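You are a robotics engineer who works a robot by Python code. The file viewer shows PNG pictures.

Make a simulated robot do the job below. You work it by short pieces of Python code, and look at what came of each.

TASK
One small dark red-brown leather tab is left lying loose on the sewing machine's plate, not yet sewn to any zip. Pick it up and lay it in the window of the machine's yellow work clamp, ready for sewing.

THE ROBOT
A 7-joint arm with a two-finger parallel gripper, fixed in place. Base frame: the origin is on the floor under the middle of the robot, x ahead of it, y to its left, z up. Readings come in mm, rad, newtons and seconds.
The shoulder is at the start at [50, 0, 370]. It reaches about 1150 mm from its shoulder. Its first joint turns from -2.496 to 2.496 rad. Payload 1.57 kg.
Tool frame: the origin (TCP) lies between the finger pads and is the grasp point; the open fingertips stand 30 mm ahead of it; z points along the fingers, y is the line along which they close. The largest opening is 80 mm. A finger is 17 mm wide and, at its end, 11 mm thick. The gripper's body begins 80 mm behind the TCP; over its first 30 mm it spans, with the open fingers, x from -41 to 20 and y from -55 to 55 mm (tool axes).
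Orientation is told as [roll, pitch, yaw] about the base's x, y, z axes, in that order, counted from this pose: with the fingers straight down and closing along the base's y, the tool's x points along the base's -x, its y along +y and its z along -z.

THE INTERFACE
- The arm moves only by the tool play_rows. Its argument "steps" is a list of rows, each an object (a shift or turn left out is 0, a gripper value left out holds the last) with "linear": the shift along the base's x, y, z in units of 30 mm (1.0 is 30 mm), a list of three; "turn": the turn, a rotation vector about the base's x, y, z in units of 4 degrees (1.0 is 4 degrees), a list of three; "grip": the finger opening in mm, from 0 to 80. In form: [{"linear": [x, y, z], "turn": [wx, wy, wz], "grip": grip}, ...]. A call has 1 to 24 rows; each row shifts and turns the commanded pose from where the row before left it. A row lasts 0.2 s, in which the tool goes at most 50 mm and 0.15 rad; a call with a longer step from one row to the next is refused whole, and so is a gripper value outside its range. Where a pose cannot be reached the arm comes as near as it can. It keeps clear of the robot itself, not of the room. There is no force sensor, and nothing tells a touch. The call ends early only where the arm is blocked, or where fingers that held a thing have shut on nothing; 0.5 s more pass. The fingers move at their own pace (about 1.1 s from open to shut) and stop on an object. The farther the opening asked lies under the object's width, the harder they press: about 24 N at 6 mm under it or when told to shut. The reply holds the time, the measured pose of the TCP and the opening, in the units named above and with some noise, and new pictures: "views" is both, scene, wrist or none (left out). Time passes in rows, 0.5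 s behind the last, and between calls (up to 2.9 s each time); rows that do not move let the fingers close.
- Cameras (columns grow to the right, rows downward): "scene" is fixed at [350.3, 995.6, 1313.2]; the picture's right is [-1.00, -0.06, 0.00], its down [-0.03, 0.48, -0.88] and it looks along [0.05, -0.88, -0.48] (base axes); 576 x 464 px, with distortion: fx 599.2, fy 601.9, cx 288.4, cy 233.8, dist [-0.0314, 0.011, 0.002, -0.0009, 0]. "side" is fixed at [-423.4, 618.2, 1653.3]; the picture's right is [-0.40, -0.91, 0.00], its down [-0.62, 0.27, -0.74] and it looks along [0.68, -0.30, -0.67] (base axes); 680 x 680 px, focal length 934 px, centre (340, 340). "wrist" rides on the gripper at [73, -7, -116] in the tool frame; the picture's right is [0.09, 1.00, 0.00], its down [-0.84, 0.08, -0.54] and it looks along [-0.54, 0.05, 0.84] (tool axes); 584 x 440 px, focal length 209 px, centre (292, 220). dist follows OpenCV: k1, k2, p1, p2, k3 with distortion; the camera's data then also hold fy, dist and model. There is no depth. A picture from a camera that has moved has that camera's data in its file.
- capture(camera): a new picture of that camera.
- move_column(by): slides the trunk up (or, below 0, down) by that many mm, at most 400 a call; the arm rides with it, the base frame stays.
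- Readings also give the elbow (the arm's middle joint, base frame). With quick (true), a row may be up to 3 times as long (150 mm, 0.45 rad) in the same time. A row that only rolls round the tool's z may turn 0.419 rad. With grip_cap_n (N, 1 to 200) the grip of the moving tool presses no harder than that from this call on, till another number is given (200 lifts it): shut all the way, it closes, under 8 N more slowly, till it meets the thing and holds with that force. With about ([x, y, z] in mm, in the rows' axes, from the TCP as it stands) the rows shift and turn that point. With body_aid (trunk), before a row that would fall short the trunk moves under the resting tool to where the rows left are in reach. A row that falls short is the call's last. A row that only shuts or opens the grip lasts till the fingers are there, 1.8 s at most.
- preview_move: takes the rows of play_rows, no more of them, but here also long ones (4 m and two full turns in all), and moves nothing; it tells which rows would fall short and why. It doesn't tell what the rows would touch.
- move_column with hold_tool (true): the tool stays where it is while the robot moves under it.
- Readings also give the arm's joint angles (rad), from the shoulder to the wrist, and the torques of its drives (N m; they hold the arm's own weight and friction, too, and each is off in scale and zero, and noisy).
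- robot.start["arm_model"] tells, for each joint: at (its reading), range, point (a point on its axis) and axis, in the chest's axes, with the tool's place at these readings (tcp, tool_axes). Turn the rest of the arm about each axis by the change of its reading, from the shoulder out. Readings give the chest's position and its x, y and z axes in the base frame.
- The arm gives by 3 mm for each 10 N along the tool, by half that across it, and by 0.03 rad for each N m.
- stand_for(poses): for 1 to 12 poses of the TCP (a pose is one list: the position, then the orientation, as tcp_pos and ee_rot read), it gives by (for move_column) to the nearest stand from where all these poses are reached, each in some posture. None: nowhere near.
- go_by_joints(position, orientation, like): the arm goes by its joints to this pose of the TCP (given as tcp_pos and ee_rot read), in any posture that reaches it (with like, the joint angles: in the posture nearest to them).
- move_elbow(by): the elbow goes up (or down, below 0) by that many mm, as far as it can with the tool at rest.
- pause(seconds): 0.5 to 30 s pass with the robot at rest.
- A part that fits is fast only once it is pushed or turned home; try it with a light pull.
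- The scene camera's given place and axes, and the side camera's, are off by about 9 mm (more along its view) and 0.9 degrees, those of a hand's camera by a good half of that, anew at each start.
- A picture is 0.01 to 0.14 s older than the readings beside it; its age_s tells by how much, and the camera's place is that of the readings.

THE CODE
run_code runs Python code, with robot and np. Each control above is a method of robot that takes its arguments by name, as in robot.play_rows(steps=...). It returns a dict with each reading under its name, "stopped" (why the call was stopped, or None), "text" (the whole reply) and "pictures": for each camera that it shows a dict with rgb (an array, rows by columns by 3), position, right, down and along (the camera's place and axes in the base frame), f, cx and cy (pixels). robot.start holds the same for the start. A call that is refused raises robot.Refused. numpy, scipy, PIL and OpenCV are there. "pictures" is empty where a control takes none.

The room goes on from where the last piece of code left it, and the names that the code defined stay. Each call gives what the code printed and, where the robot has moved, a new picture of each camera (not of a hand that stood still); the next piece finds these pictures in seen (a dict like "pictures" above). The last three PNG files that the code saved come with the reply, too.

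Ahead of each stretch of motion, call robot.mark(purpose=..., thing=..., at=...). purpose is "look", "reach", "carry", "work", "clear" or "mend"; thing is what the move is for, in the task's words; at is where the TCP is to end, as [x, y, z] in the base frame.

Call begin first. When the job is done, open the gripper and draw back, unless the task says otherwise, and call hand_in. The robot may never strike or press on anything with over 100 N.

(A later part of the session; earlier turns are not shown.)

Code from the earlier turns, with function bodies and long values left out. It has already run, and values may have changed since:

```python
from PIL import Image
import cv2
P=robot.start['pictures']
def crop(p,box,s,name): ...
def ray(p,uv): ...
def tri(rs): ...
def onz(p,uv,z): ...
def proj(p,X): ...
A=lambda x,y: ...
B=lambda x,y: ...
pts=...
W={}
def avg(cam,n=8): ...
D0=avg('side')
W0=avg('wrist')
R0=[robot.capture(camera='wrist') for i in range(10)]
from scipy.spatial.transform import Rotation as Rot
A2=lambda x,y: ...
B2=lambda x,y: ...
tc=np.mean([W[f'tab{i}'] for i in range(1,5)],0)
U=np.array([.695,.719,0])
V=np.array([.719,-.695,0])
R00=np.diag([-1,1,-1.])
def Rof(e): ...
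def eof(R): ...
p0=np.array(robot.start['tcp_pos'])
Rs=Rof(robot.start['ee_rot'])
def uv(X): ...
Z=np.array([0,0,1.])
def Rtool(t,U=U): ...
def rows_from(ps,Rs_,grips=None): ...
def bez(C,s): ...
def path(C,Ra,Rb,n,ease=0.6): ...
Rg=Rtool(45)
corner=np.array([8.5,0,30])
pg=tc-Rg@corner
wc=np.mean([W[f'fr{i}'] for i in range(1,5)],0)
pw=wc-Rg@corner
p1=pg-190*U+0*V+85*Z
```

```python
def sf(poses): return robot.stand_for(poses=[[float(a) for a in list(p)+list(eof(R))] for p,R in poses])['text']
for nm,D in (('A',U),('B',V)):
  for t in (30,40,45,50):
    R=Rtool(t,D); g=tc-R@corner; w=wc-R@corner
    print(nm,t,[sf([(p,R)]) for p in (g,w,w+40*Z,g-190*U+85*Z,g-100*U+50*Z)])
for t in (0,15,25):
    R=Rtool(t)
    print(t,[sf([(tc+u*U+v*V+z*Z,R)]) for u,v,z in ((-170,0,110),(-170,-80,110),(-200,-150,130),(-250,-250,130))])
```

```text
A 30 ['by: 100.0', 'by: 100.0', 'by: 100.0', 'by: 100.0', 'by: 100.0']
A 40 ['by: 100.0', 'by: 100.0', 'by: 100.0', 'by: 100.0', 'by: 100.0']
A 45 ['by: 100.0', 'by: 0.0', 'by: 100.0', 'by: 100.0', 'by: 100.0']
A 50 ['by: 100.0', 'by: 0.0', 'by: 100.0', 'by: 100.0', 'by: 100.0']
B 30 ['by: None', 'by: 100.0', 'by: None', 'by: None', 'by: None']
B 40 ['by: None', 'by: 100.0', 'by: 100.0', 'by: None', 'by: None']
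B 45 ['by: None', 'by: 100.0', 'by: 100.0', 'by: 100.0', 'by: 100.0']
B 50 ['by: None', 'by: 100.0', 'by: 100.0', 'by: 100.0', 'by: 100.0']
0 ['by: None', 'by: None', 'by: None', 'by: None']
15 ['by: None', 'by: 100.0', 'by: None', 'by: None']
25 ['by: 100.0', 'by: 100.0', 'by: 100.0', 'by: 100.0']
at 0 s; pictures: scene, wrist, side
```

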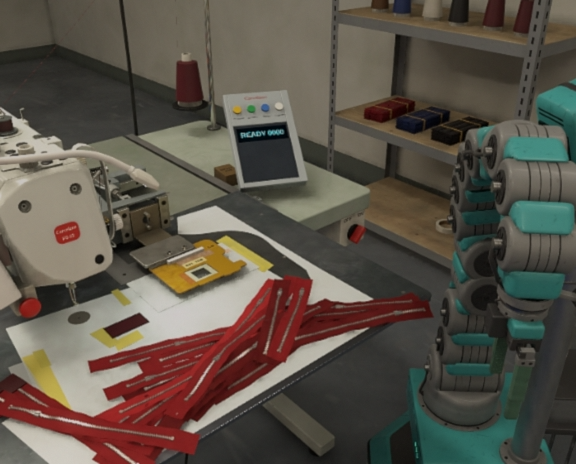

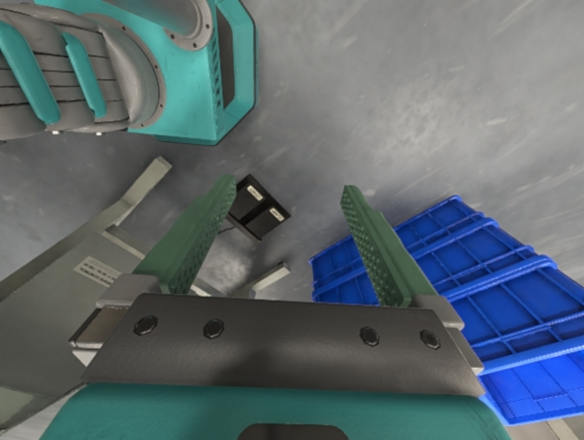

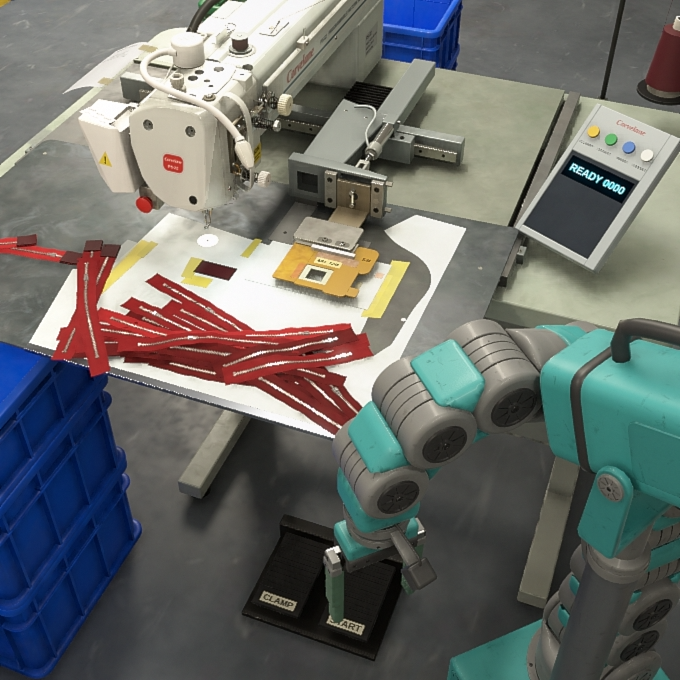

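```python
robot.mark(purpose='reach',thing='leather tab',at=[float(a) for a in pg.round()])
r=robot.move_column(by=100)
print(r['text'])
pc=np.array(r['tcp_pos']);Rc=Rof(r['ee_rot'])
for t in (30,35,45):
  for p1 in (tc-150*U-10*V+110*Z,):
    ps,RR=path([pc,pc+[30,20,130],p1-90*U-90*V+30*Z,p1],Rc,Rtool(t),18)
    print(t,robot.preview_move(steps=rows_from(ps,RR))['text'])
for p,R in zip(ps,RR): print(uv(p+R@corner).round(),uv(p+R@[90,0,-116]).round())
```

```text
time: 1.8
tcp_pos: [93.9, 343.9, 837.4]
ee_rot: [-0.002, -0.003, -0.002]
gripper_width: 80.2
joint angles: [-1.592, -0.014, 0.072, 0.314, -0.154, 0.641, 1.545]
joint torques: [0.11, -8.95, -1.95, -6.12, 0.1, -0.13, 0.0]
elbow: [88.0, 104.0, 1085.6]
trunk travel left (down, up): [-190.0, 20.0]
chest position: [-0.9, 1.0, 554.6]
chest axes: [[1.0, 0.0, 0.0004], [0.0, 1.0, -0.0021], [-0.0004, 0.0021, 1.0]]
30 would fall short: row 3, 4, 5, 6 (row 3: the arm would meet the robot's body; short by 5.0 mm and 0.017 rad; another posture of the arm reaches the last pose; with body_aid the robot looks for a place from which the rows are in reach)
35 would fall short: row 3, 4, 5, 6 (row 3: the arm would meet the robot's body; short by 5.0 mm and 0.017 rad; another posture of the arm reaches the last pose; with body_aid the robot looks for a place from which the rows are in reach)
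45 would fall short: row 3, 4, 5, 6 (row 3: the arm would meet the robot's body; short by 7.0 mm and 0.017 rad; another posture of the arm reaches the last pose; with body_aid the robot looks for a place from which the rows are in reach)
[-375. -369.  -16.] [-431. -428.  130.]
[-370. -367.   -4.] [-431. -426.  140.]
[-364. -362.   12.] [-431. -421.  153.]
[-355. -352.   29.] [-429. -410.  167.]
[-344. -336.   46.] [-425. -394.  180.]
[-331. -316.   60.] [-421. -372.  190.]
[-317. -291.   72.] [-415. -345.  196.]
[-301. -263.   82.] [-409. -315.  199.]
[-285. -234.   88.] [-401. -282.  199.]
[-269. -204.   93.] [-393. -248.  196.]
[-252. -175.   96.] [-383. -214.  191.]
[-234. -145.   97.] [-373. -179.  185.]
[-217. -118.   97.] [-362. -146.  177.]
[-201.  -92.   96.] [-350. -114.  168.]
[-185.  -69.   94.] [-338.  -86.  159.]
[-169.  -49.   91.] [-326.  -60.  150.]
[-156.  -32.   88.] [-314.  -39.  142.]
[-144.  -19.   85.] [-304.  -22.  134.]
[-135.  -10.   83.] [-296.  -10.  128.]
at 2 s; pictures: scene, wrist, side
```

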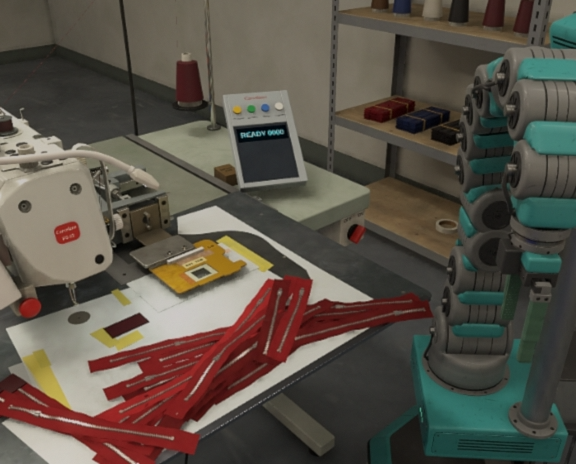

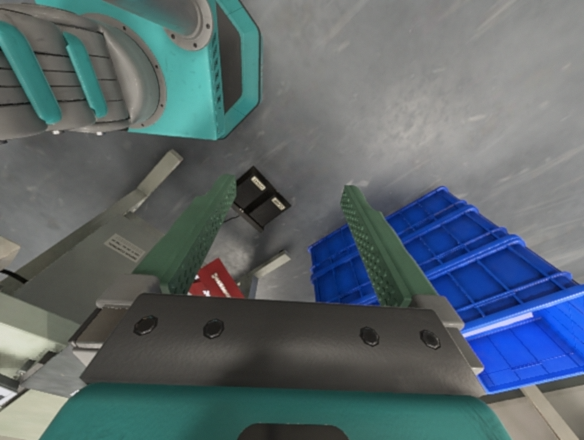

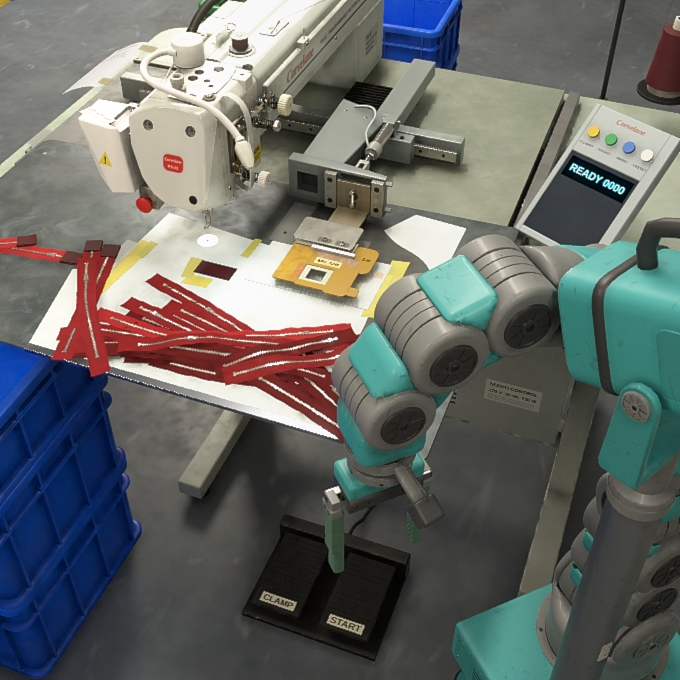

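```python
S1=avg('scene');D1=avg('side');W1=avg('wrist');r1=r
p1=tc-150*U-10*V+105*Z
for t in (35,40,45):
 for c1 in ([30,50,130],[40,80,120],[50,100,120],[60,50,110]):
    ps,RR=path([pc,pc+c1,p1-60*U-100*V+20*Z,p1],Rc,Rtool(t),16)
    print(t,c1,robot.preview_move(steps=rows_from(ps,RR))['text'])
    if t==35: print([uv(p+R@corner).round().tolist() for p,R in zip(ps,RR)][:9])
```

```text
35 [30, 50, 130] would fall short: row 3, 4, 5 (row 3: the arm would meet the robot's body; short by 10.0 mm and 0.017 rad; another posture of the arm reaches the last pose; with body_aid the robot looks for a place from which the rows are in reach)
[[-375.0, -369.0, -16.0], [-368.0, -369.0, -3.0], [-358.0, -365.0, 15.0], [-344.0, -355.0, 34.0], [-327.0, -337.0, 51.0], [-309.0, -312.0, 65.0], [-290.0, -283.0, 75.0], [-271.0, -251.0, 82.0], [-252.0, -217.0, 86.0]]
35 [40, 80, 120] would fall short: row 3, 4, 5 (row 3: the arm would meet the robot's body; short by 3.0 mm and 0.0 rad; another posture of the arm reaches the last pose; with body_aid the robot looks for a place from which the rows are in reach)
[[-375.0, -369.0, -16.0], [-365.0, -370.0, -4.0], [-352.0, -368.0, 12.0], [-335.0, -360.0, 29.0], [-316.0, -344.0, 46.0], [-297.0, -320.0, 60.0], [-278.0, -290.0, 70.0], [-260.0, -258.0, 78.0], [-243.0, -223.0, 82.0]]
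35 [50, 100, 120] would fall short: row 4, 5 (row 4: the arm would meet the robot's body; short by 28.0 mm and 0.052 rad; another posture of the arm reaches the last pose; with body_aid the robot looks for a place from which the rows are in reach)
[[-375.0, -369.0, -16.0], [-364.0, -371.0, -5.0], [-349.0, -370.0, 10.0], [-331.0, -364.0, 27.0], [-310.0, -349.0, 44.0], [-290.0, -326.0, 58.0], [-270.0, -297.0, 69.0], [-253.0, -264.0, 77.0], [-236.0, -228.0, 82.0]]
35 [60, 50, 110] would fall short: row 4 (row 4: the arm would meet the robot's body; short by 7.0 mm and 0.017 rad; another posture of the arm reaches the last pose; with body_aid the robot looks for a place from which the rows are in reach)
[[-375.0, -369.0, -16.0], [-366.0, -367.0, -4.0], [-353.0, -360.0, 10.0], [-338.0, -349.0, 26.0], [-320.0, -330.0, 42.0], [-302.0, -306.0, 55.0], [-283.0, -278.0, 65.0], [-265.0, -247.0, 73.0], [-247.0, -214.0, 78.0]]
40 [30, 50, 130] would fall short: row 3, 4, 5 (row 3: the arm would meet the robot's body; short by 12.0 mm and 0.035 rad; another posture of the arm reaches the last pose; with body_aid the robot looks for a place from which the rows are in reach)
40 [40, 80, 120] would fall short: row 4 (row 4: the arm would meet the robot's body; short by 29.0 mm and 0.07 rad; another posture of the arm reaches the last pose; with body_aid the robot looks for a place from which the rows are in reach)
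40 [50, 100, 120] would fall short: row 4, 5 (row 4: the arm would meet the robot's body; short by 20.0 mm and 0.035 rad; another posture of the arm reaches the last pose; with body_aid the robot looks for a place from which the rows are in reach)
40 [60, 50, 110] every row is in reach
45 [30, 50, 130] would fall short: row 3, 4 (row 3: the arm would meet the robot's body; short by 9.0 mm and 0.017 rad; another posture of the arm reaches the last pose; with body_aid the robot looks for a place from which the rows are in reach)
45 [40, 80, 120] would fall short: row 4 (row 4: the arm would meet the robot's body; short by 22.0 mm and 0.052 rad; another posture of the arm reaches the last pose; with body_aid the robot looks for a place from which the rows are in reach)
45 [50, 100, 120] would fall short: row 4 (row 4: the arm would meet the robot's body; short by 10.0 mm and 0.017 rad; another posture of the arm reaches the last pose; with body_aid the robot looks for a place from which the rows are in reach)
45 [60, 50, 110] every row is in reach
at 2 s; pictures: scene, wrist, side
```

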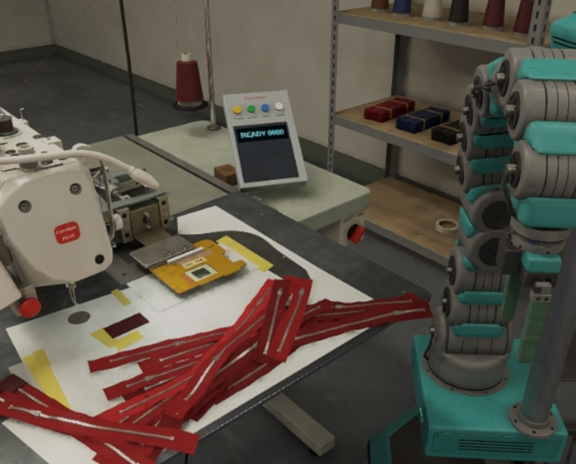

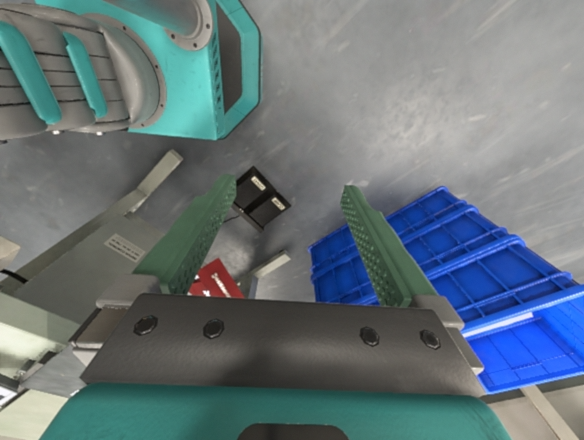

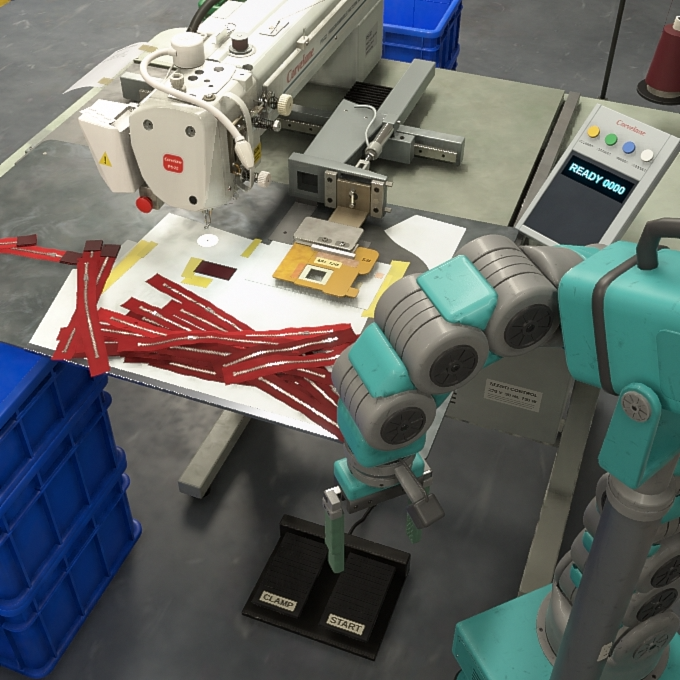

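```python
p1=tc-165*U-25*V+105*Z
ps,RR=path([pc,pc+[70,50,120],p1-50*U-100*V+25*Z,p1],Rc,Rtool(45),16)
rows=rows_from(ps,RR,[None]*5+[44]*12)
pv=robot.preview_move(steps=rows)['text'];print(pv)
LOG=[]
def snap(r,name):
    d={'name':name,'r':r,'p':np.array(r['tcp_pos']),'R':Rof(r['ee_rot']),'w':r['gripper_width'],'cmd':(cmd_p.copy(),cmd_R.copy())}
    for c in ('scene','side','wrist'): d[c]=avg(c)
    LOG.append(d); return d
if pv.startswith('every'):
    r=robot.play_rows(steps=rows);print(r['text'])
    cmd_p=ps[-1];cmd_R=RR[-1];print(cmd_p,eof(cmd_R))
    d=snap(r,'p1')
    crop(d['wrist'],(142,40,442,260),4,'a.png')
```

```text
every row is in reach
time: 6.1
tcp_pos: [477.9, 255.6, 928.7]
ee_rot: [0.001, -0.78, 0.806]
gripper_width: 44.0
joint angles: [-1.278, -0.115, 0.387, 0.321, -1.047, 0.449, 0.208]
joint torques: [0.21, -4.08, -8.27, -6.19, -0.45, -0.82, 0.07]
elbow: [232.2, -64.4, 1029.9]
joints allow a turn about the tool's z of: [3.665, -3.491]
trunk travel left (down, up): [-190.0, 20.0]
chest position: [0.5, 0.9, 556.0]
chest axes: [[1.0, 0.0, -0.0007], [0.0, 1.0, -0.001], [0.0007, 0.001, 1.0]]
[478.25182899 255.62180354 928.09590616] [ 0.         -0.78539816  0.80236966]
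at 6 s; pictures: scene, wrist, side, a.png
```

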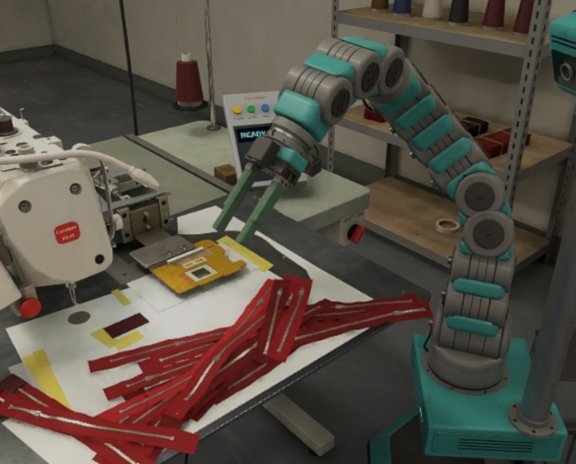

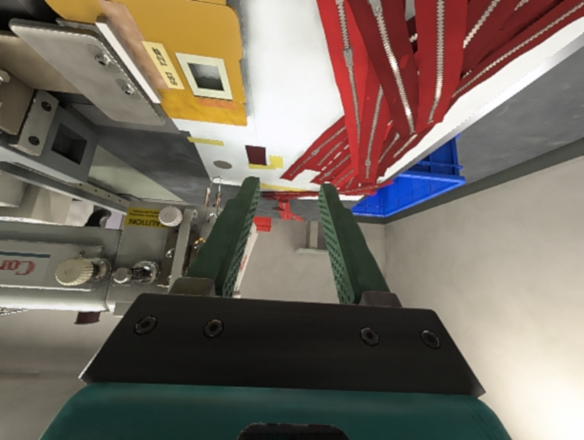

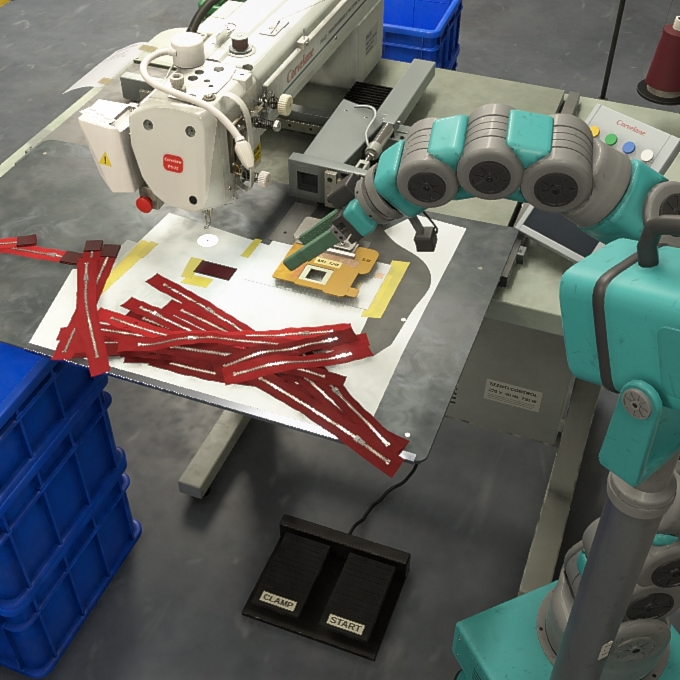

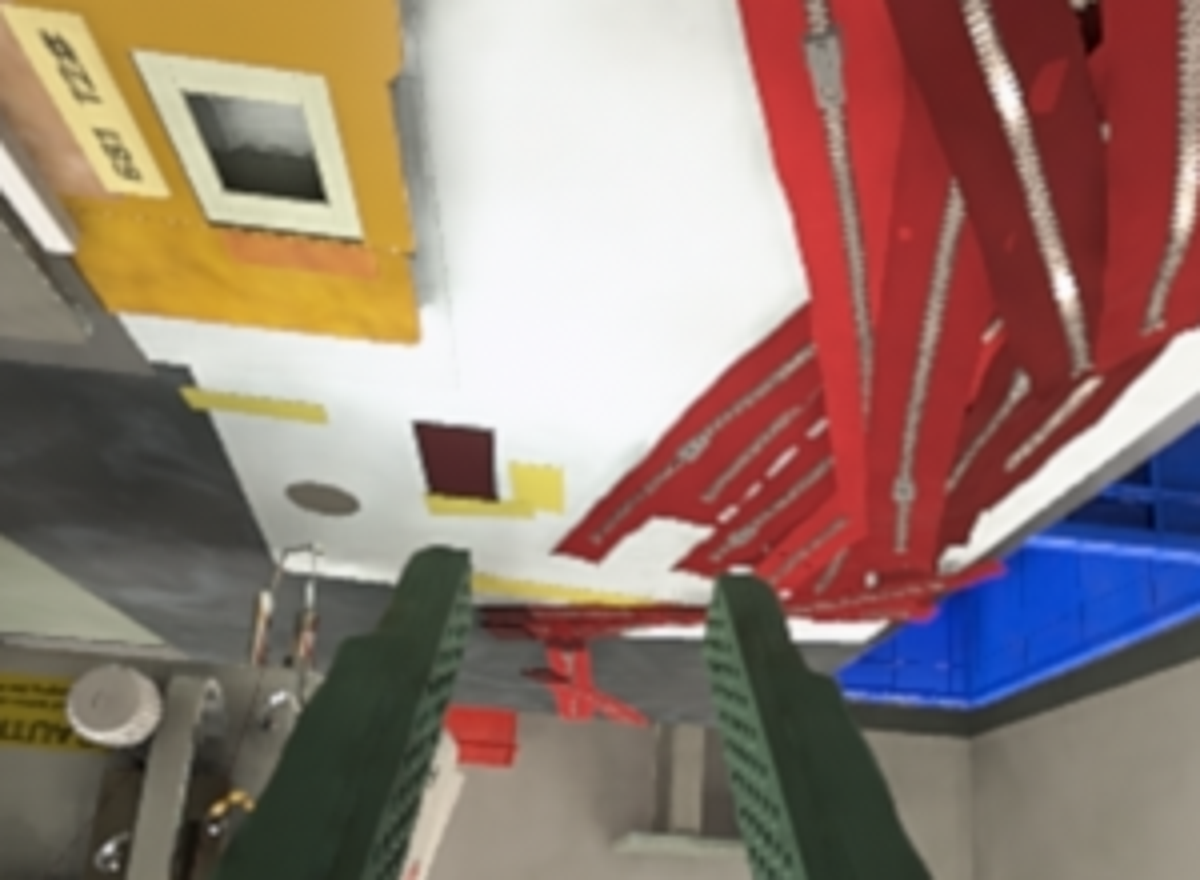

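```python
d=LOG[0]
crop(d['scene'],(200,130,320,255),9,'a.png');crop(d['side'],(275,165,405,280),9,'b.png');crop(d['wrist'],(160,40,340,220),6,'c.png')
for s in (1,-1):
  for x in (8.5,-8.5):
    for y in (22,33):
      X=d['p']+d['R']@np.array([x,s*y,30])
      print(x,s*y,'scene',((proj(d['scene'],X)+.5-[200,130])*9).round(),'side',((proj(d['side'],X)+.5-[275,165])*9).round(),'wrist',((proj(d['wrist'],X)+.5-[160,40])*6).round())
for rr,w in ((robot.start,W0),(r1,W1),(d['r'],d['wrist'])):
    R=Rof(rr['ee_rot']);print(R.T@(w['position']-rr['tcp_pos']),R.T@w['right'],R.T@w['down'],R.T@w['along'])
```

```text
8.5 22 scene [ 282. 1041.] side [209. 971.] wrist [976. 917.]
8.5 33 scene [ 327. 1067.] side [ 180. 1016.] wrist [1062.  924.]
-8.5 22 scene [215. 999.] side [128. 888.] wrist [ 955. 1032.]
-8.5 33 scene [ 260. 1025.] side [ 99. 932.] wrist [1035. 1038.]
8.5 -22 scene [111. 940.] side [319. 798.] wrist [628. 887.]
8.5 -33 scene [ 70. 915.] side [346. 756.] wrist [540. 879.]
-8.5 -22 scene [ 44. 898.] side [241. 716.] wrist [ 626. 1005.]
-8.5 -33 scene [  3. 873.] side [268. 674.] wrist [542. 999.]
[  72.13732934   -6.27900973 -117.00461424] [ 0.0919906   0.99571506 -0.00246741] [-0.83787216  0.07599192 -0.54044188] [-0.53797859  0.05186404  0.84141568]
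[  73.33932153   -5.58101974 -116.80961491] [ 9.45967878e-02  9.95514250e-01 -2.74809937e-04] [-0.83885926  0.07959771 -0.53854612] [-0.5361762   0.05126283  0.84261148]
[  74.26232865   -7.45947076 -114.82762228] [ 0.09311537  0.99559337 -0.00151684] [-0.83705115  0.07746283 -0.54150646] [-0.53905356  0.05164647  0.84066804]
at 6 s; pictures: a.png, b.png, c.png
```

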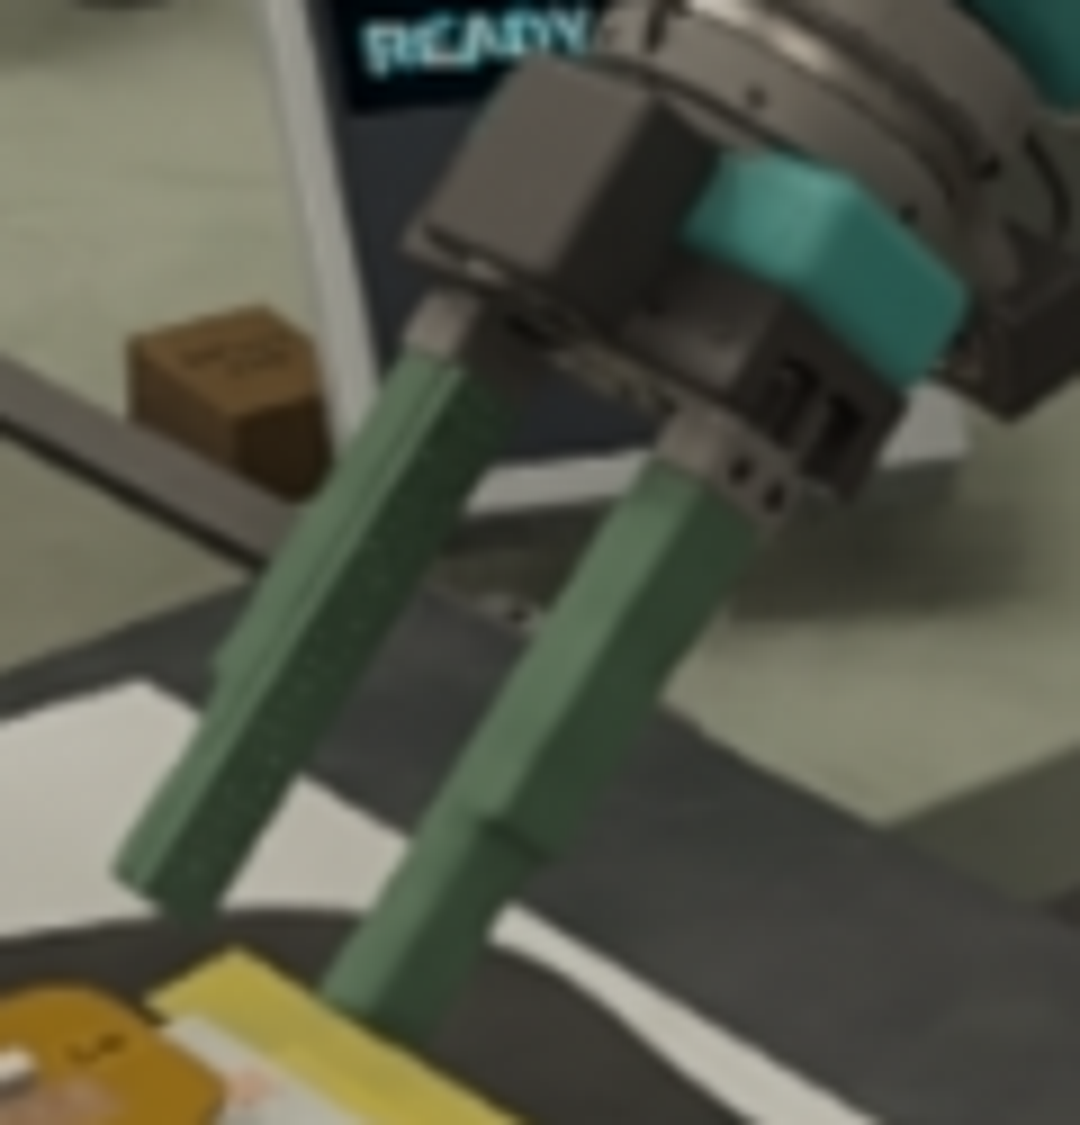

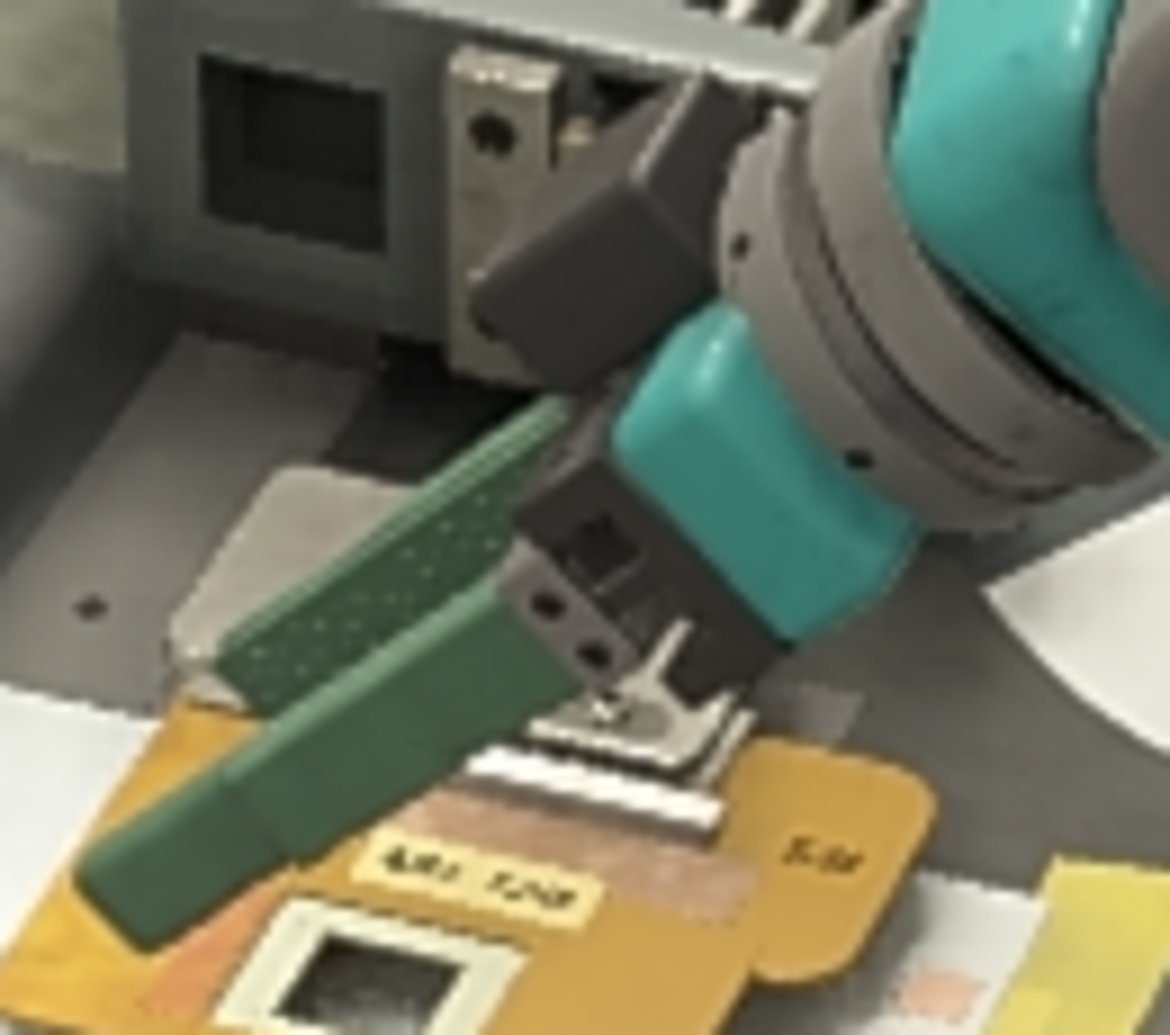

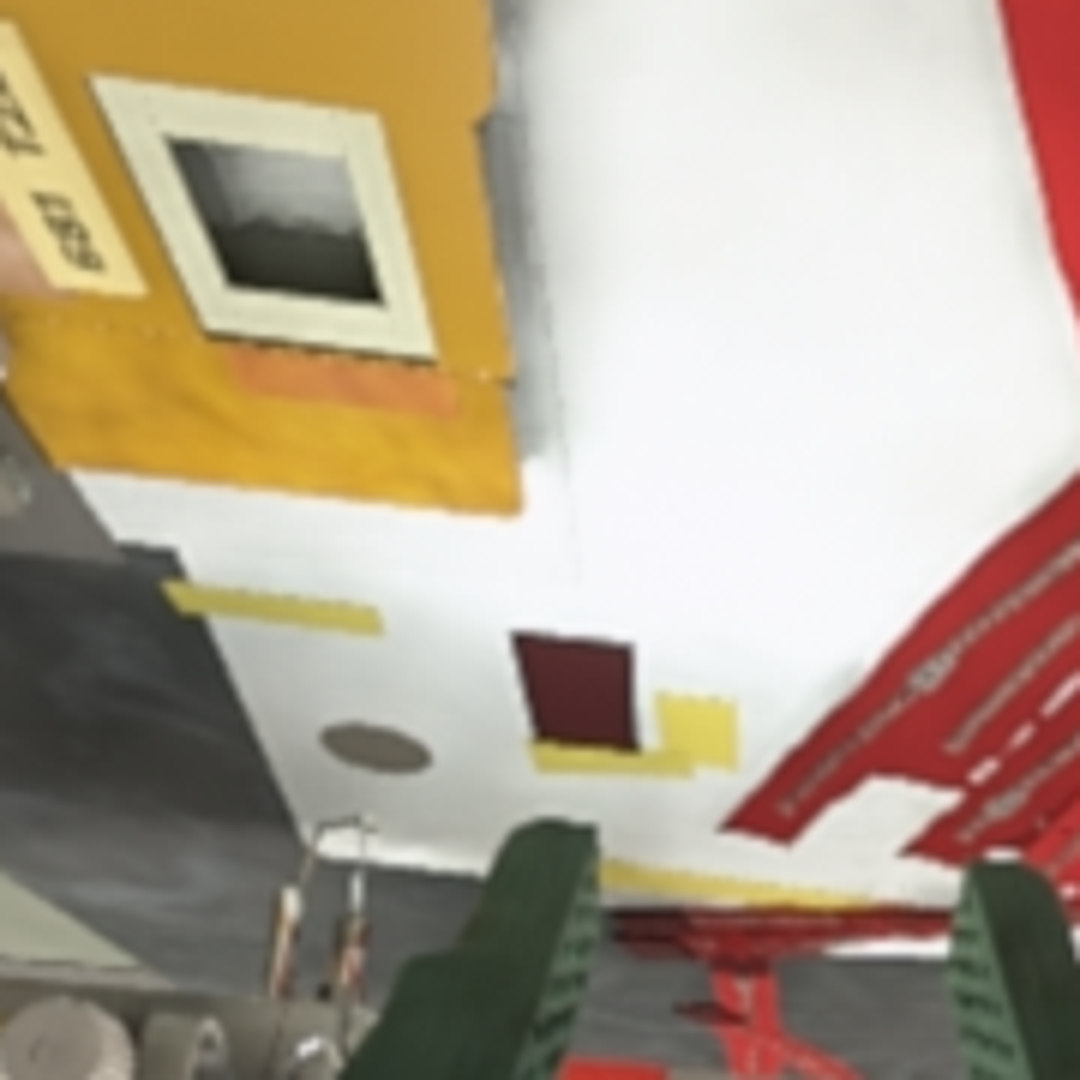

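```python
from scipy.optimize import least_squares
def camR(p):
    M=np.array([p['right'],p['down'],p['along']]).T; u,s,vt=np.linalg.svd(M); return u@vt
POSES={'s':(robot.start,W0),'l':(r1,W1),'p1':(LOG[0]['r'],LOG[0]['wrist'])}
def mount():
    Rm=Rot.from_matrix([Rof(r['ee_rot']).T@camR(w) for r,w in POSES.values()]).mean().as_matrix()
    tm=np.mean([(camR(w)@Rm.T).T@(w['position']-r['tcp_pos']) for r,w in POSES.values()],0)
    return Rm,np.clip(tm,np.array([73,-7,-116])-.5,np.array([73,-7,-116])+.5)
Rm,tm=mount()
def toolpose(w):
    R=camR(w)@Rm.T; return w['position']-R@tm,R
C=lambda ox,oy,s:(lambda x,y:(ox+x/s-.5,oy+y/s-.5))
OBS=[] # cam,pose,name,uv,sigma
pts.update({'st1':(A(257,458),B(425,243)),'st2':(A(290,445),B(460,250)),'st3':(A(355,515),B(390,339)),'st4':(A(322,530),B(354,329))})
for k,(a,b) in pts.items():
    s=2.5 if k in('lampneck','lamptip','knob','headBR','headTR','guardtop','guardbot') else 0.4
    OBS+= [('scene',None,k,a,s),('side',None,k,b,s)]
c=C(160,40,6)
for k,q in dict(fr1=(205,335),fr2=(89,74),fr3=(380,113),fr4=(437,360),win1=(228,287),win2=(164,135),win3=(344,157),win4=(384,305),tab1=(534,741),tab2=(510,631),tab3=(635,644),tab4=(641,752),needlehole=(376,748),clampcorner=(522,517),tapeC=(537,770),tapeD=(738,700),st1=(183,612),st2=(162,579),st3=(379,607),st4=(385,635)).items():
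    OBS.append(('wrist','p1',k,c(*q),0.4))
cs=C(160,460,4);cw=C(140,150,7)
for k,a,b in (('lab1',(473,564),(957,453)),('lab2',(743,661),(804,301)),('ped1',(328,616),(1059,462)),('ped2',(858,803),(768,164))):
    OBS+=[('side',None,k,cs(*a),0.7),('wrist','s',k,cw(*b),0.7)]
a=C(200,130,9);b=C(275,165,9);a0=C(460,230,5);b0=C(300,450,6);e0=C(110,150,4)
OBS+=[('scene','p1','T_s-',a(741,467),.4),('scene','p1','T_s+',a(773,497),.4),('side','p1','T_s-',b(547,604),.4),('side','p1','T_s+',b(595,654),.4),
('scene','s','T_s-',a0(316,667),.4),('scene','s','T_s+',a0(353,668),.4),
('scene','p1','T_h-x',a(756,97),.4),('scene','p1','T_h+y',a(908,213),.4),('side','p1','T_h-x',b(740,246),.4),('side','p1','T_h+y',b(859,459),.4),
('scene','s','T_h-x',a0(232,417),.4),('scene','s','T_h+y',a0(362,451),.4),('side','s','T_h+x',b0(470,585),.4),
('side','p1','T_o-+',b(72,878),1),('side','p1','T_o++',b(146,956),1),('side','p1','T_i--',b(215,665),1),
('scene','p1','T_i-+',a(318,990),1),('scene','p1','T_o++',a(425,1052),1),('scene','p1','T_o--',a(110,870),1),('scene','p1','T_i+-',a(205,928),1),
('wrist','p1','T_i+-',c(597,826),.6),('wrist','p1','T_i--',c(600,935),1.2),('wrist','p1','T_i++',c(968,864),.6),('wrist','p1','T_i-+',c(949,965),1.2),
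('wrist','s','T_i+-',e0(500,102),.6),('wrist','s','T_i--',e0(506,178),1),('wrist','s','T_i++',e0(938,141),.6),('wrist','s','T_i-+',e0(921,213),1)]
PLANE=['needlehole','tapeA','tapeB','tapeC','tapeD','st1','st2','st3','st4','sheetcorner']
g0=np.array([4,18,-70,35,-115,1.6,10,8.3,29.7]);gs=np.array([5,10,20,10,20,1,1.5,.5,.5])
def toolpt(n,w,g):
    sg=lambda ch:1 if ch=='+' else -1
    if n[2]=='s': return np.array([sg(n[3])*g[0],w/2+g[1],g[2]])
    if n[2]=='h': return np.array([sg(n[3])*g[3],0,g[4]]) if n[4]=='x' else np.array([0,sg(n[3])*g[3],g[4]])
    return np.array([sg(n[3])*g[7],sg(n[4])*(w/2+(g[5] if n[2]=='i' else g[6])),g[8]])
def setcam(p,pos,R):
    q={k:v for k,v in p.items()}; q.update(position=pos,right=R[:,0],down=R[:,1],along=R[:,2]); return q
def BA(verbose=True):
    global CAM,XW,zt,G,DM,SOL
    names=sorted({o[2] for o in OBS if not o[2].startswith('T_')}); pk=list(POSES)
    X0=[tri([ray(POSES[o[1]][1] if o[0]=='wrist' else P[o[0]],o[3]) for o in OBS if o[2]==n])[0] for n in names]
    x0=np.r_[np.zeros(18),g0,822,np.zeros(6*len(pk)),np.ravel(X0)]
    TP0={k:toolpose(POSES[k][1]) for k in pk}; CR={k:camR(P[k]) for k in('scene','side')}
    def unpack(x):
        cam={k:setcam(P[k],P[k]['position']+x[6*i:6*i+3],Rot.from_rotvec(x[6*i+3:6*i+6]/1000).as_matrix()@CR[k]) for i,k in enumerate(('scene','side'))}
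        tp={}
        for i,k in enumerate(pk):
            e=x[28+6*i:34+6*i]; p,R=TP0[k]; p=p+e[:3]; R=Rot.from_rotvec(e[3:]/1000).as_matrix()@R; tp[k]=(p,R)
            cam[k]=setcam(W0,p+R@(tm+x[12:15]),R@Rot.from_rotvec(x[15:18]/1000).as_matrix()@Rm)
        return cam,tp,dict(zip(names,x[28+6*len(pk):].reshape(-1,3)))
    def res(x):
        cam,tp,X=unpack(x);out=[]
        for cn,k,n,q,s in OBS:
            Y=tp[k][0]+tp[k][1]@toolpt(n,POSES[k][0]['gripper_width'],x[18:27]) if n.startswith('T_') else X[n]
            out+=list((proj(cam[k if cn=='wrist' else cn],Y)-q-PIX)/s)
        out+=list(x[:18]/np.r_[[7]*3,[12]*3,[7]*3,[12]*3,[3.5]*3,[7]*3])+list((x[18:27]-g0)/gs)
        out+=list(x[28:28+6*len(pk)]/np.tile([.4,.4,.4,1.5,1.5,1.5],len(pk)))
        out+=[(X[n][2]-x[27])/.3 for n in PLANE if n in X]
        out+=[(X[f'tab{i}'][2]-X['tab1'][2])/.5 for i in (2,3,4)]
        return np.array(out)
    SOL=least_squares(res,x0,loss='soft_l1',f_scale=1.5);x=SOL.x
    CAM,tp,XW=unpack(x);zt=x[27];G=x[18:27];DM=x[12:18]
    cov=np.linalg.inv(SOL.jac.T@SOL.jac)
    if verbose:
        print('cost',SOL.cost,'cams',x[:18].round(1),'g',G.round(1),'zt',zt.round(2),'+-',np.sqrt(cov[27,27]).round(2))
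        print('pose corr',x[28:28+6*len(pk)].reshape(-1,6).round(1))
        rr=SOL.fun[:2*len(OBS)].reshape(-1,2)
        print([(o[:3],e.round(1).tolist()) for o,e in zip(OBS,rr) if np.abs(e).max()>2.2])
        for n in ('tab','win','fr'):
            Q=np.array([XW[f'{n}{i}'] for i in range(1,5)]);dd=Q[0]-Q[1]+Q[3]-Q[2];d2=Q[0]-Q[3]+Q[1]-Q[2]
            print(n,Q.mean(0).round(1),'z',Q[:,2].round(1),'len',(np.linalg.norm(dd)/2).round(1),(np.linalg.norm(d2)/2).round(1),'ang',np.degrees(np.arctan2(dd[1],dd[0])).round(1),(90+np.degrees(np.arctan2(d2[1],d2[0]))).round(1))
for PIX in (0,0.5): BA()
tcn=np.mean([XW[f'tab{i}'] for i in range(1,5)],0)
for k in ('lamptip','lampneck','knob','headBR','guardbot','clampcorner','screw1'): print(k,XW[k].round(),uv(XW[k]-tcn+tc).round())
print(toolpose(LOG[0]['wrist'])[0],eof(toolpose(LOG[0]['wrist'])[1]))
```

```text
cost 151.61435241189687 cams [  8.1   9.3   9.3   4.3   9.3  18.1   3.7 -29.5   8.6  12.7  13.5  16.1
  -6.6  -1.1   0.9 -17.4  -5.6  -8.3] g [   4.8    7.6  -72.2   24.  -120.4    0.7    7.9    7.7   29.8] zt 799.02 +- 1.12
pose corr [[ -0.1  -0.    0.1  -0.   -0.1  -0.1]
 [  0.    0.   -0.   -0.    0.   -0. ]
 [  0.    0.1  -0.1   0.1 -10.8  -0.8]]
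[(('scene', None, 'clampcorner'), [2.6, 0.4]), (('side', None, 'clampcorner'), [-2.3, -1.0]), (('scene', 'p1', 'T_h-x'), [-11.0, -0.7]), (('scene', 'p1', 'T_h+y'), [-3.0, 0.5]), (('side', 'p1', 'T_h-x'), [9.3, -6.8]), (('side', 'p1', 'T_h+y'), [-7.8, -1.5]), (('scene', 's', 'T_h-x'), [0.6, -8.8]), (('scene', 's', 'T_h+y'), [-6.1, 4.7]), (('scene', 'p1', 'T_i-+'), [2.7, 1.0]), (('scene', 'p1', 'T_o--'), [3.5, 0.4]), (('scene', 'p1', 'T_i+-'), [2.3, 0.1])]
tab [634.5 346.8 799.6] z [799.6 799.7 799.7 799.6] len 56.9 29.1 ang 45.7 45.7
win [553.1 220.6 810.5] z [810.7 810.8 810.3 810.3] len 24.5 22.8 ang 45.4 45.5
fr [552.6 220.9 811.9] z [812.  811.8 811.8 812. ] len 41.0 35.1 ang 45.3 45.8
cost 151.55030781514816 cams [  8.2   9.4   9.5   3.6   8.9  18.8   3.5 -29.6   8.8  13.   12.9  16.5
  -6.7  -1.1   1.3 -15.1  -3.7  -7.5] g [   4.8    7.6  -72.3   24.  -120.4    0.7    7.9    7.7   29.8] zt 799.04 +- 1.11
pose corr [[ -0.1  -0.1   0.1  -0.   -0.   -0.1]
 [ -0.   -0.    0.   -0.   -0.   -0. ]
 [  0.    0.1  -0.1   0.1 -10.8  -0.8]]
[(('scene', None, 'clampcorner'), [2.6, 0.4]), (('side', None, 'clampcorner'), [-2.4, -1.0]), (('scene', 'p1', 'T_h-x'), [-10.9, -0.7]), (('scene', 'p1', 'T_h+y'), [-3.0, 0.5]), (('side', 'p1', 'T_h-x'), [9.2, -6.8]), (('side', 'p1', 'T_h+y'), [-7.8, -1.5]), (('scene', 's', 'T_h-x'), [0.6, -8.8]), (('scene', 's', 'T_h+y'), [-6.1, 4.7]), (('scene', 'p1', 'T_i-+'), [2.7, 1.0]), (('scene', 'p1', 'T_o--'), [3.6, 0.4]), (('scene', 'p1', 'T_i+-'), [2.4, 0.1])]
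tab [634.5 346.9 799.7] z [799.7 799.7 799.7 799.6] len 56.9 29.1 ang 45.7 45.7
win [553.2 220.6 810.5] z [810.7 810.8 810.3 810.3] len 24.5 22.8 ang 45.4 45.5
fr [552.6 220.9 811.9] z [812.  811.8 811.8 812. ] len 41.1 35.2 ang 45.3 45.8
lamptip [585. 296. 992.] [-71.   0. 192.]
lampneck [ 619.  297. 1015.] [-47.  23. 215.]
knob [664. 253. 914.] [-47.  86. 114.]
headBR [646. 351. 900.] [ 11.   5. 101.]
guardbot [669. 274. 898.] [-28.  75.  98.]
clampcorner [574. 281. 812.] [-89.   3.  12.]
screw1 [614. 182. 821.] [-133.   99.   21.]
[478.79118618 255.16502049 927.21352558] [ 0.00134356 -0.78158957  0.80580554]
at 6 s; pictures: none, as the robot has not moved
```

```python
OBS=[o for o in OBS if not o[2].startswith('T_h') and o[2]!='clampcorner']
for PIX in (0,0.5): BA()
for k in ('lab1','lab2','ped1','ped2'): print(k,XW[k].round(1))
```

```text
cost 26.783588737348758 cams [ -1.8  12.1   6.3   2.   -5.8  16.9  -0.7   2.8  -3.1  -1.8   4.9  -4.6
  -5.    1.3  -0.5  -4.9 -11.   -1.4] g [   4.7   16.5  -72.9   35.  -115.     1.    10.5    7.8   29.7] zt 798.91 +- 1.05
pose corr [[ 0.1 -0.  -0.1 -0.1  0.4 -0.1]
 [ 0.   0.   0.   0.   0.  -0. ]
 [-0.1 -0.   0.1  0.5  0.1  0.1]]
[]
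tab [633.5 344.5 799.6] z [799.5 799.6 799.6 799.5] len 56.8 29.5 ang 44.9 45.1
win [550.9 219.1 810.3] z [810.6 810.6 810.1 810.2] len 24.4 22.9 ang 44.8 44.7
fr [550.4 219.4 811.7] z [811.9 811.6 811.5 811.9] len 41.0 35.4 ang 44.7 45.0
cost 26.646228731795116 cams [-1.9 12.4  6.4  1.1 -6.3 17.8 -1.1  2.7 -2.9 -1.7  4.2 -4.  -5.2  1.2
 -0.1 -3.  -9.  -0.7] g [   4.7   16.5  -72.9   35.  -115.     1.    10.5    7.8   29.7] zt 798.89 +- 1.04
pose corr [[ 0.1 -0.  -0.1 -0.1  0.5 -0.1]
 [ 0.   0.   0.   0.  -0.  -0. ]
 [-0.1 -0.   0.1  0.5  0.   0.1]]
[]
tab [633.5 344.5 799.6] z [799.5 799.6 799.6 799.5] len 56.9 29.5 ang 44.9 45.2
win [551.  219.1 810.3] z [810.5 810.5 810.  810.2] len 24.4 23.0 ang 44.9 44.7
fr [550.5 219.4 811.7] z [811.9 811.6 811.5 811.9] len 41.0 35.4 ang 44.7 45.0
lab1 [534.6 318.   42.6]
lab2 [435.2 218.4  38.8]
ped1 [558.2 387.    6.4]
ped2 [357.9 193.8  15.7]
at 6 s; pictures: none, as the robot has not moved
```

```python
PIX=0.5
tcn=np.mean([XW[f'tab{i}'] for i in range(1,5)],0); tc=np.r_[tcn[:2],zt]
U=np.array([1,1,0])/2**.5;V=np.array([1,-1,0])/2**.5
d=LOG[0];pp,Rp=toolpose(d['wrist'])
for cn,box,s in (('scene',(200,30,400,260),5),('side',(275,80,525,290),5)):
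    im=np.array(Image.fromarray(d[cn]['rgb']).crop(box).resize(((box[2]-box[0])*s,(box[3]-box[1])*s),Image.BICUBIC))
    for t,col in ((45,(255,0,0)),(47,(255,255,0))):
        R=Rtool(t,U);g=tc-R@corner
        for X,rad in ((XW['lamptip'],8),(XW['lamptip']*.35+XW['lampneck']*.65,13),(XW['lampneck'],7),(XW['knob'],14),(XW['headBR'],3)):
            l=R.T@(X-g)
            if cn=='side': print(t,l.round())
            Y=pp+Rp@l;q=(proj(CAM[cn],Y)-box[:2])*s
            cv2.circle(im,tuple(int(a) for a in q),int(rad*s*CAM[cn]['f']/np.linalg.norm(Y-CAM[cn]['position'])),col,2)
    Image.fromarray(im).save(cn+'_o.png')
```

```text
45 [ -79.    5. -158.]
45 [-101.  -10. -158.]
45 [-112.  -18. -158.]
45 [-41. -85. -86.]
45 [-72.  -2. -35.]
47 [ -85.    5. -155.]
47 [-107.  -10. -154.]
47 [-119.  -18. -154.]
47 [-45. -85. -84.]
47 [-74.  -2. -32.]
at 6 s; pictures: scene_o.png, side_o.png
```

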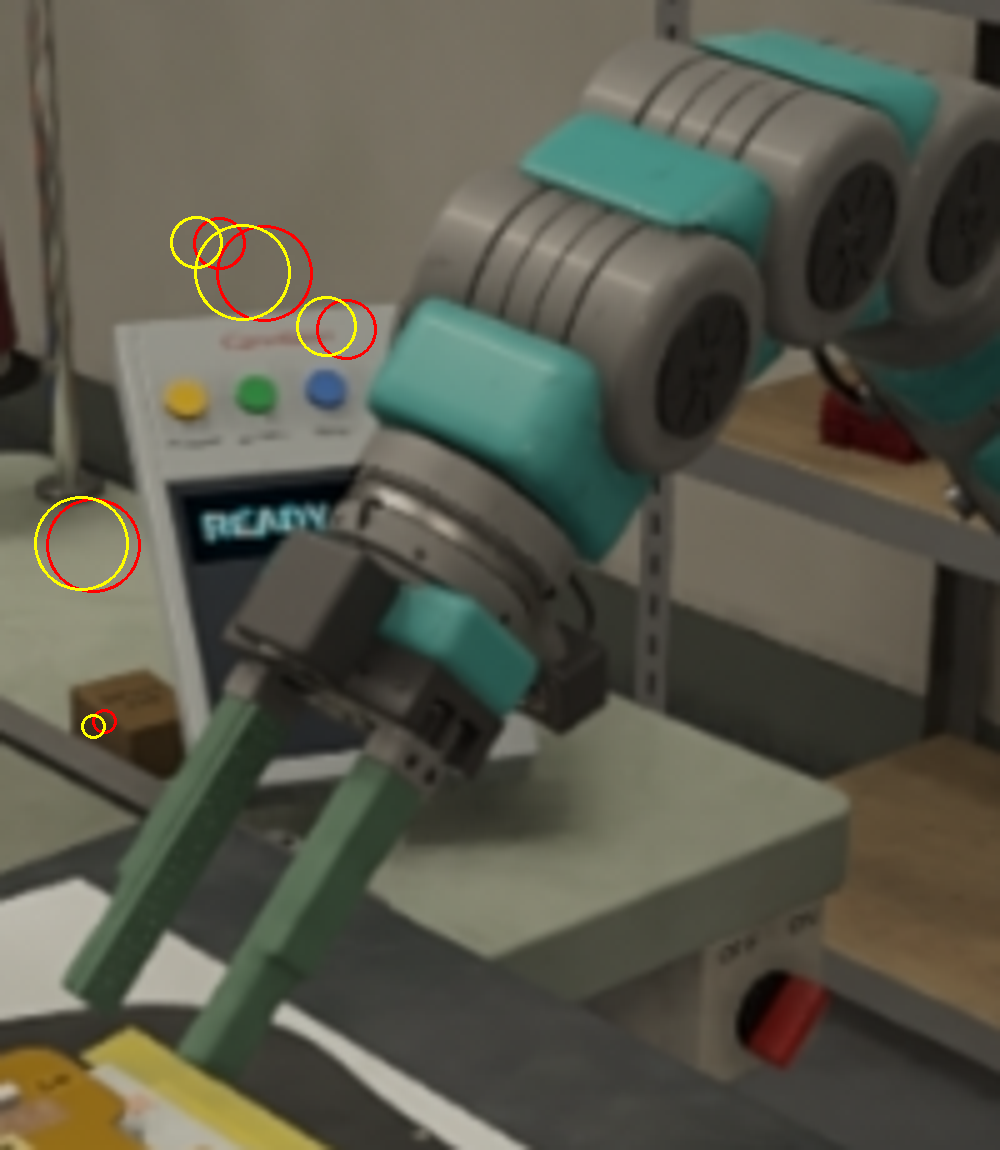

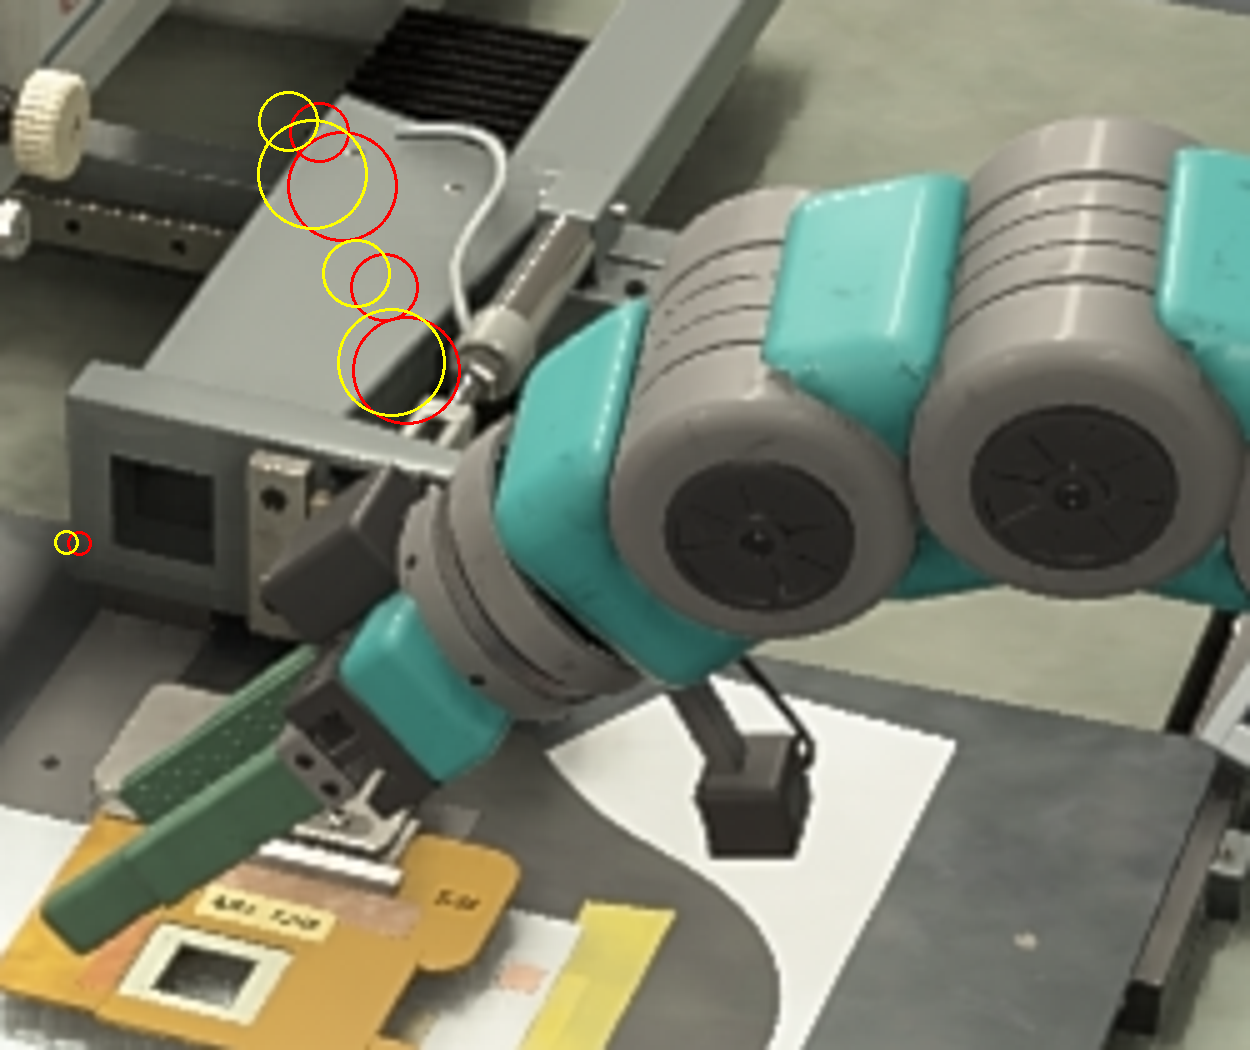

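```python
Rg=Rtool(45,U); pg=tc-Rg@corner
def cur(d):
    p,R=toolpose(d['wrist']); return p,R
pc,Rc=cur(LOG[-1])
p2=pg-14*U+12*Z
ps,RR=path([pc,(pc+p2)/2+10*V,p2],Rc,Rg,9,0.8)
rows=rows_from(ps,RR)
pv=robot.preview_move(steps=rows+rows_from([p2,pg],[Rg,Rg]))['text'];print(pv)
if pv.startswith('every'):
    robot.mark(purpose='reach',thing='leather tab',at=[float(a) for a in pg.round()])
    r=robot.play_rows(steps=rows);print(r['text'])
    cmd_p=ps[-1];cmd_R=RR[-1];print(cmd_p,eof(cmd_R))
    d=snap(r,'p2');print(cur(d)[0],eof(cur(d)[1]))
    crop(d['wrist'],(202,100,382,240),7,'a.png');crop(d['scene'],(85,235,205,355),9,'b.png');crop(d['side'],(175,185,305,300),9,'c.png')
```

```text
every row is in reach
time: 8.4
tcp_pos: [612.2, 324.5, 838.2]
ee_rot: [-0.004, -0.784, 0.788]
gripper_width: 44.0
joint angles: [-1.311, -0.003, 0.49, 0.241, -1.077, 0.372, 0.002]
joint torques: [0.52, -7.61, -12.03, -4.34, -0.1, -0.63, 0.1]
elbow: [315.8, 28.0, 976.4]
joints allow a turn about the tool's z of: [3.142, -3.142]
trunk travel left (down, up): [-190.0, 20.0]
chest position: [0.8, 1.3, 555.6]
chest axes: [[1.0, 0.0, -0.0014], [0.0, 1.0, -0.0015], [0.0014, 0.0015, 1.0]]
[612.84195738 323.89364933 838.10874155] [-5.55111512e-17 -7.85398163e-01  7.85398163e-01]
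[613.05707562 325.09377695 838.114952  ] [-0.00434127 -0.7870164   0.78623114]
at 8 s; pictures: scene, wrist, side, a.png, b.png, c.png
```

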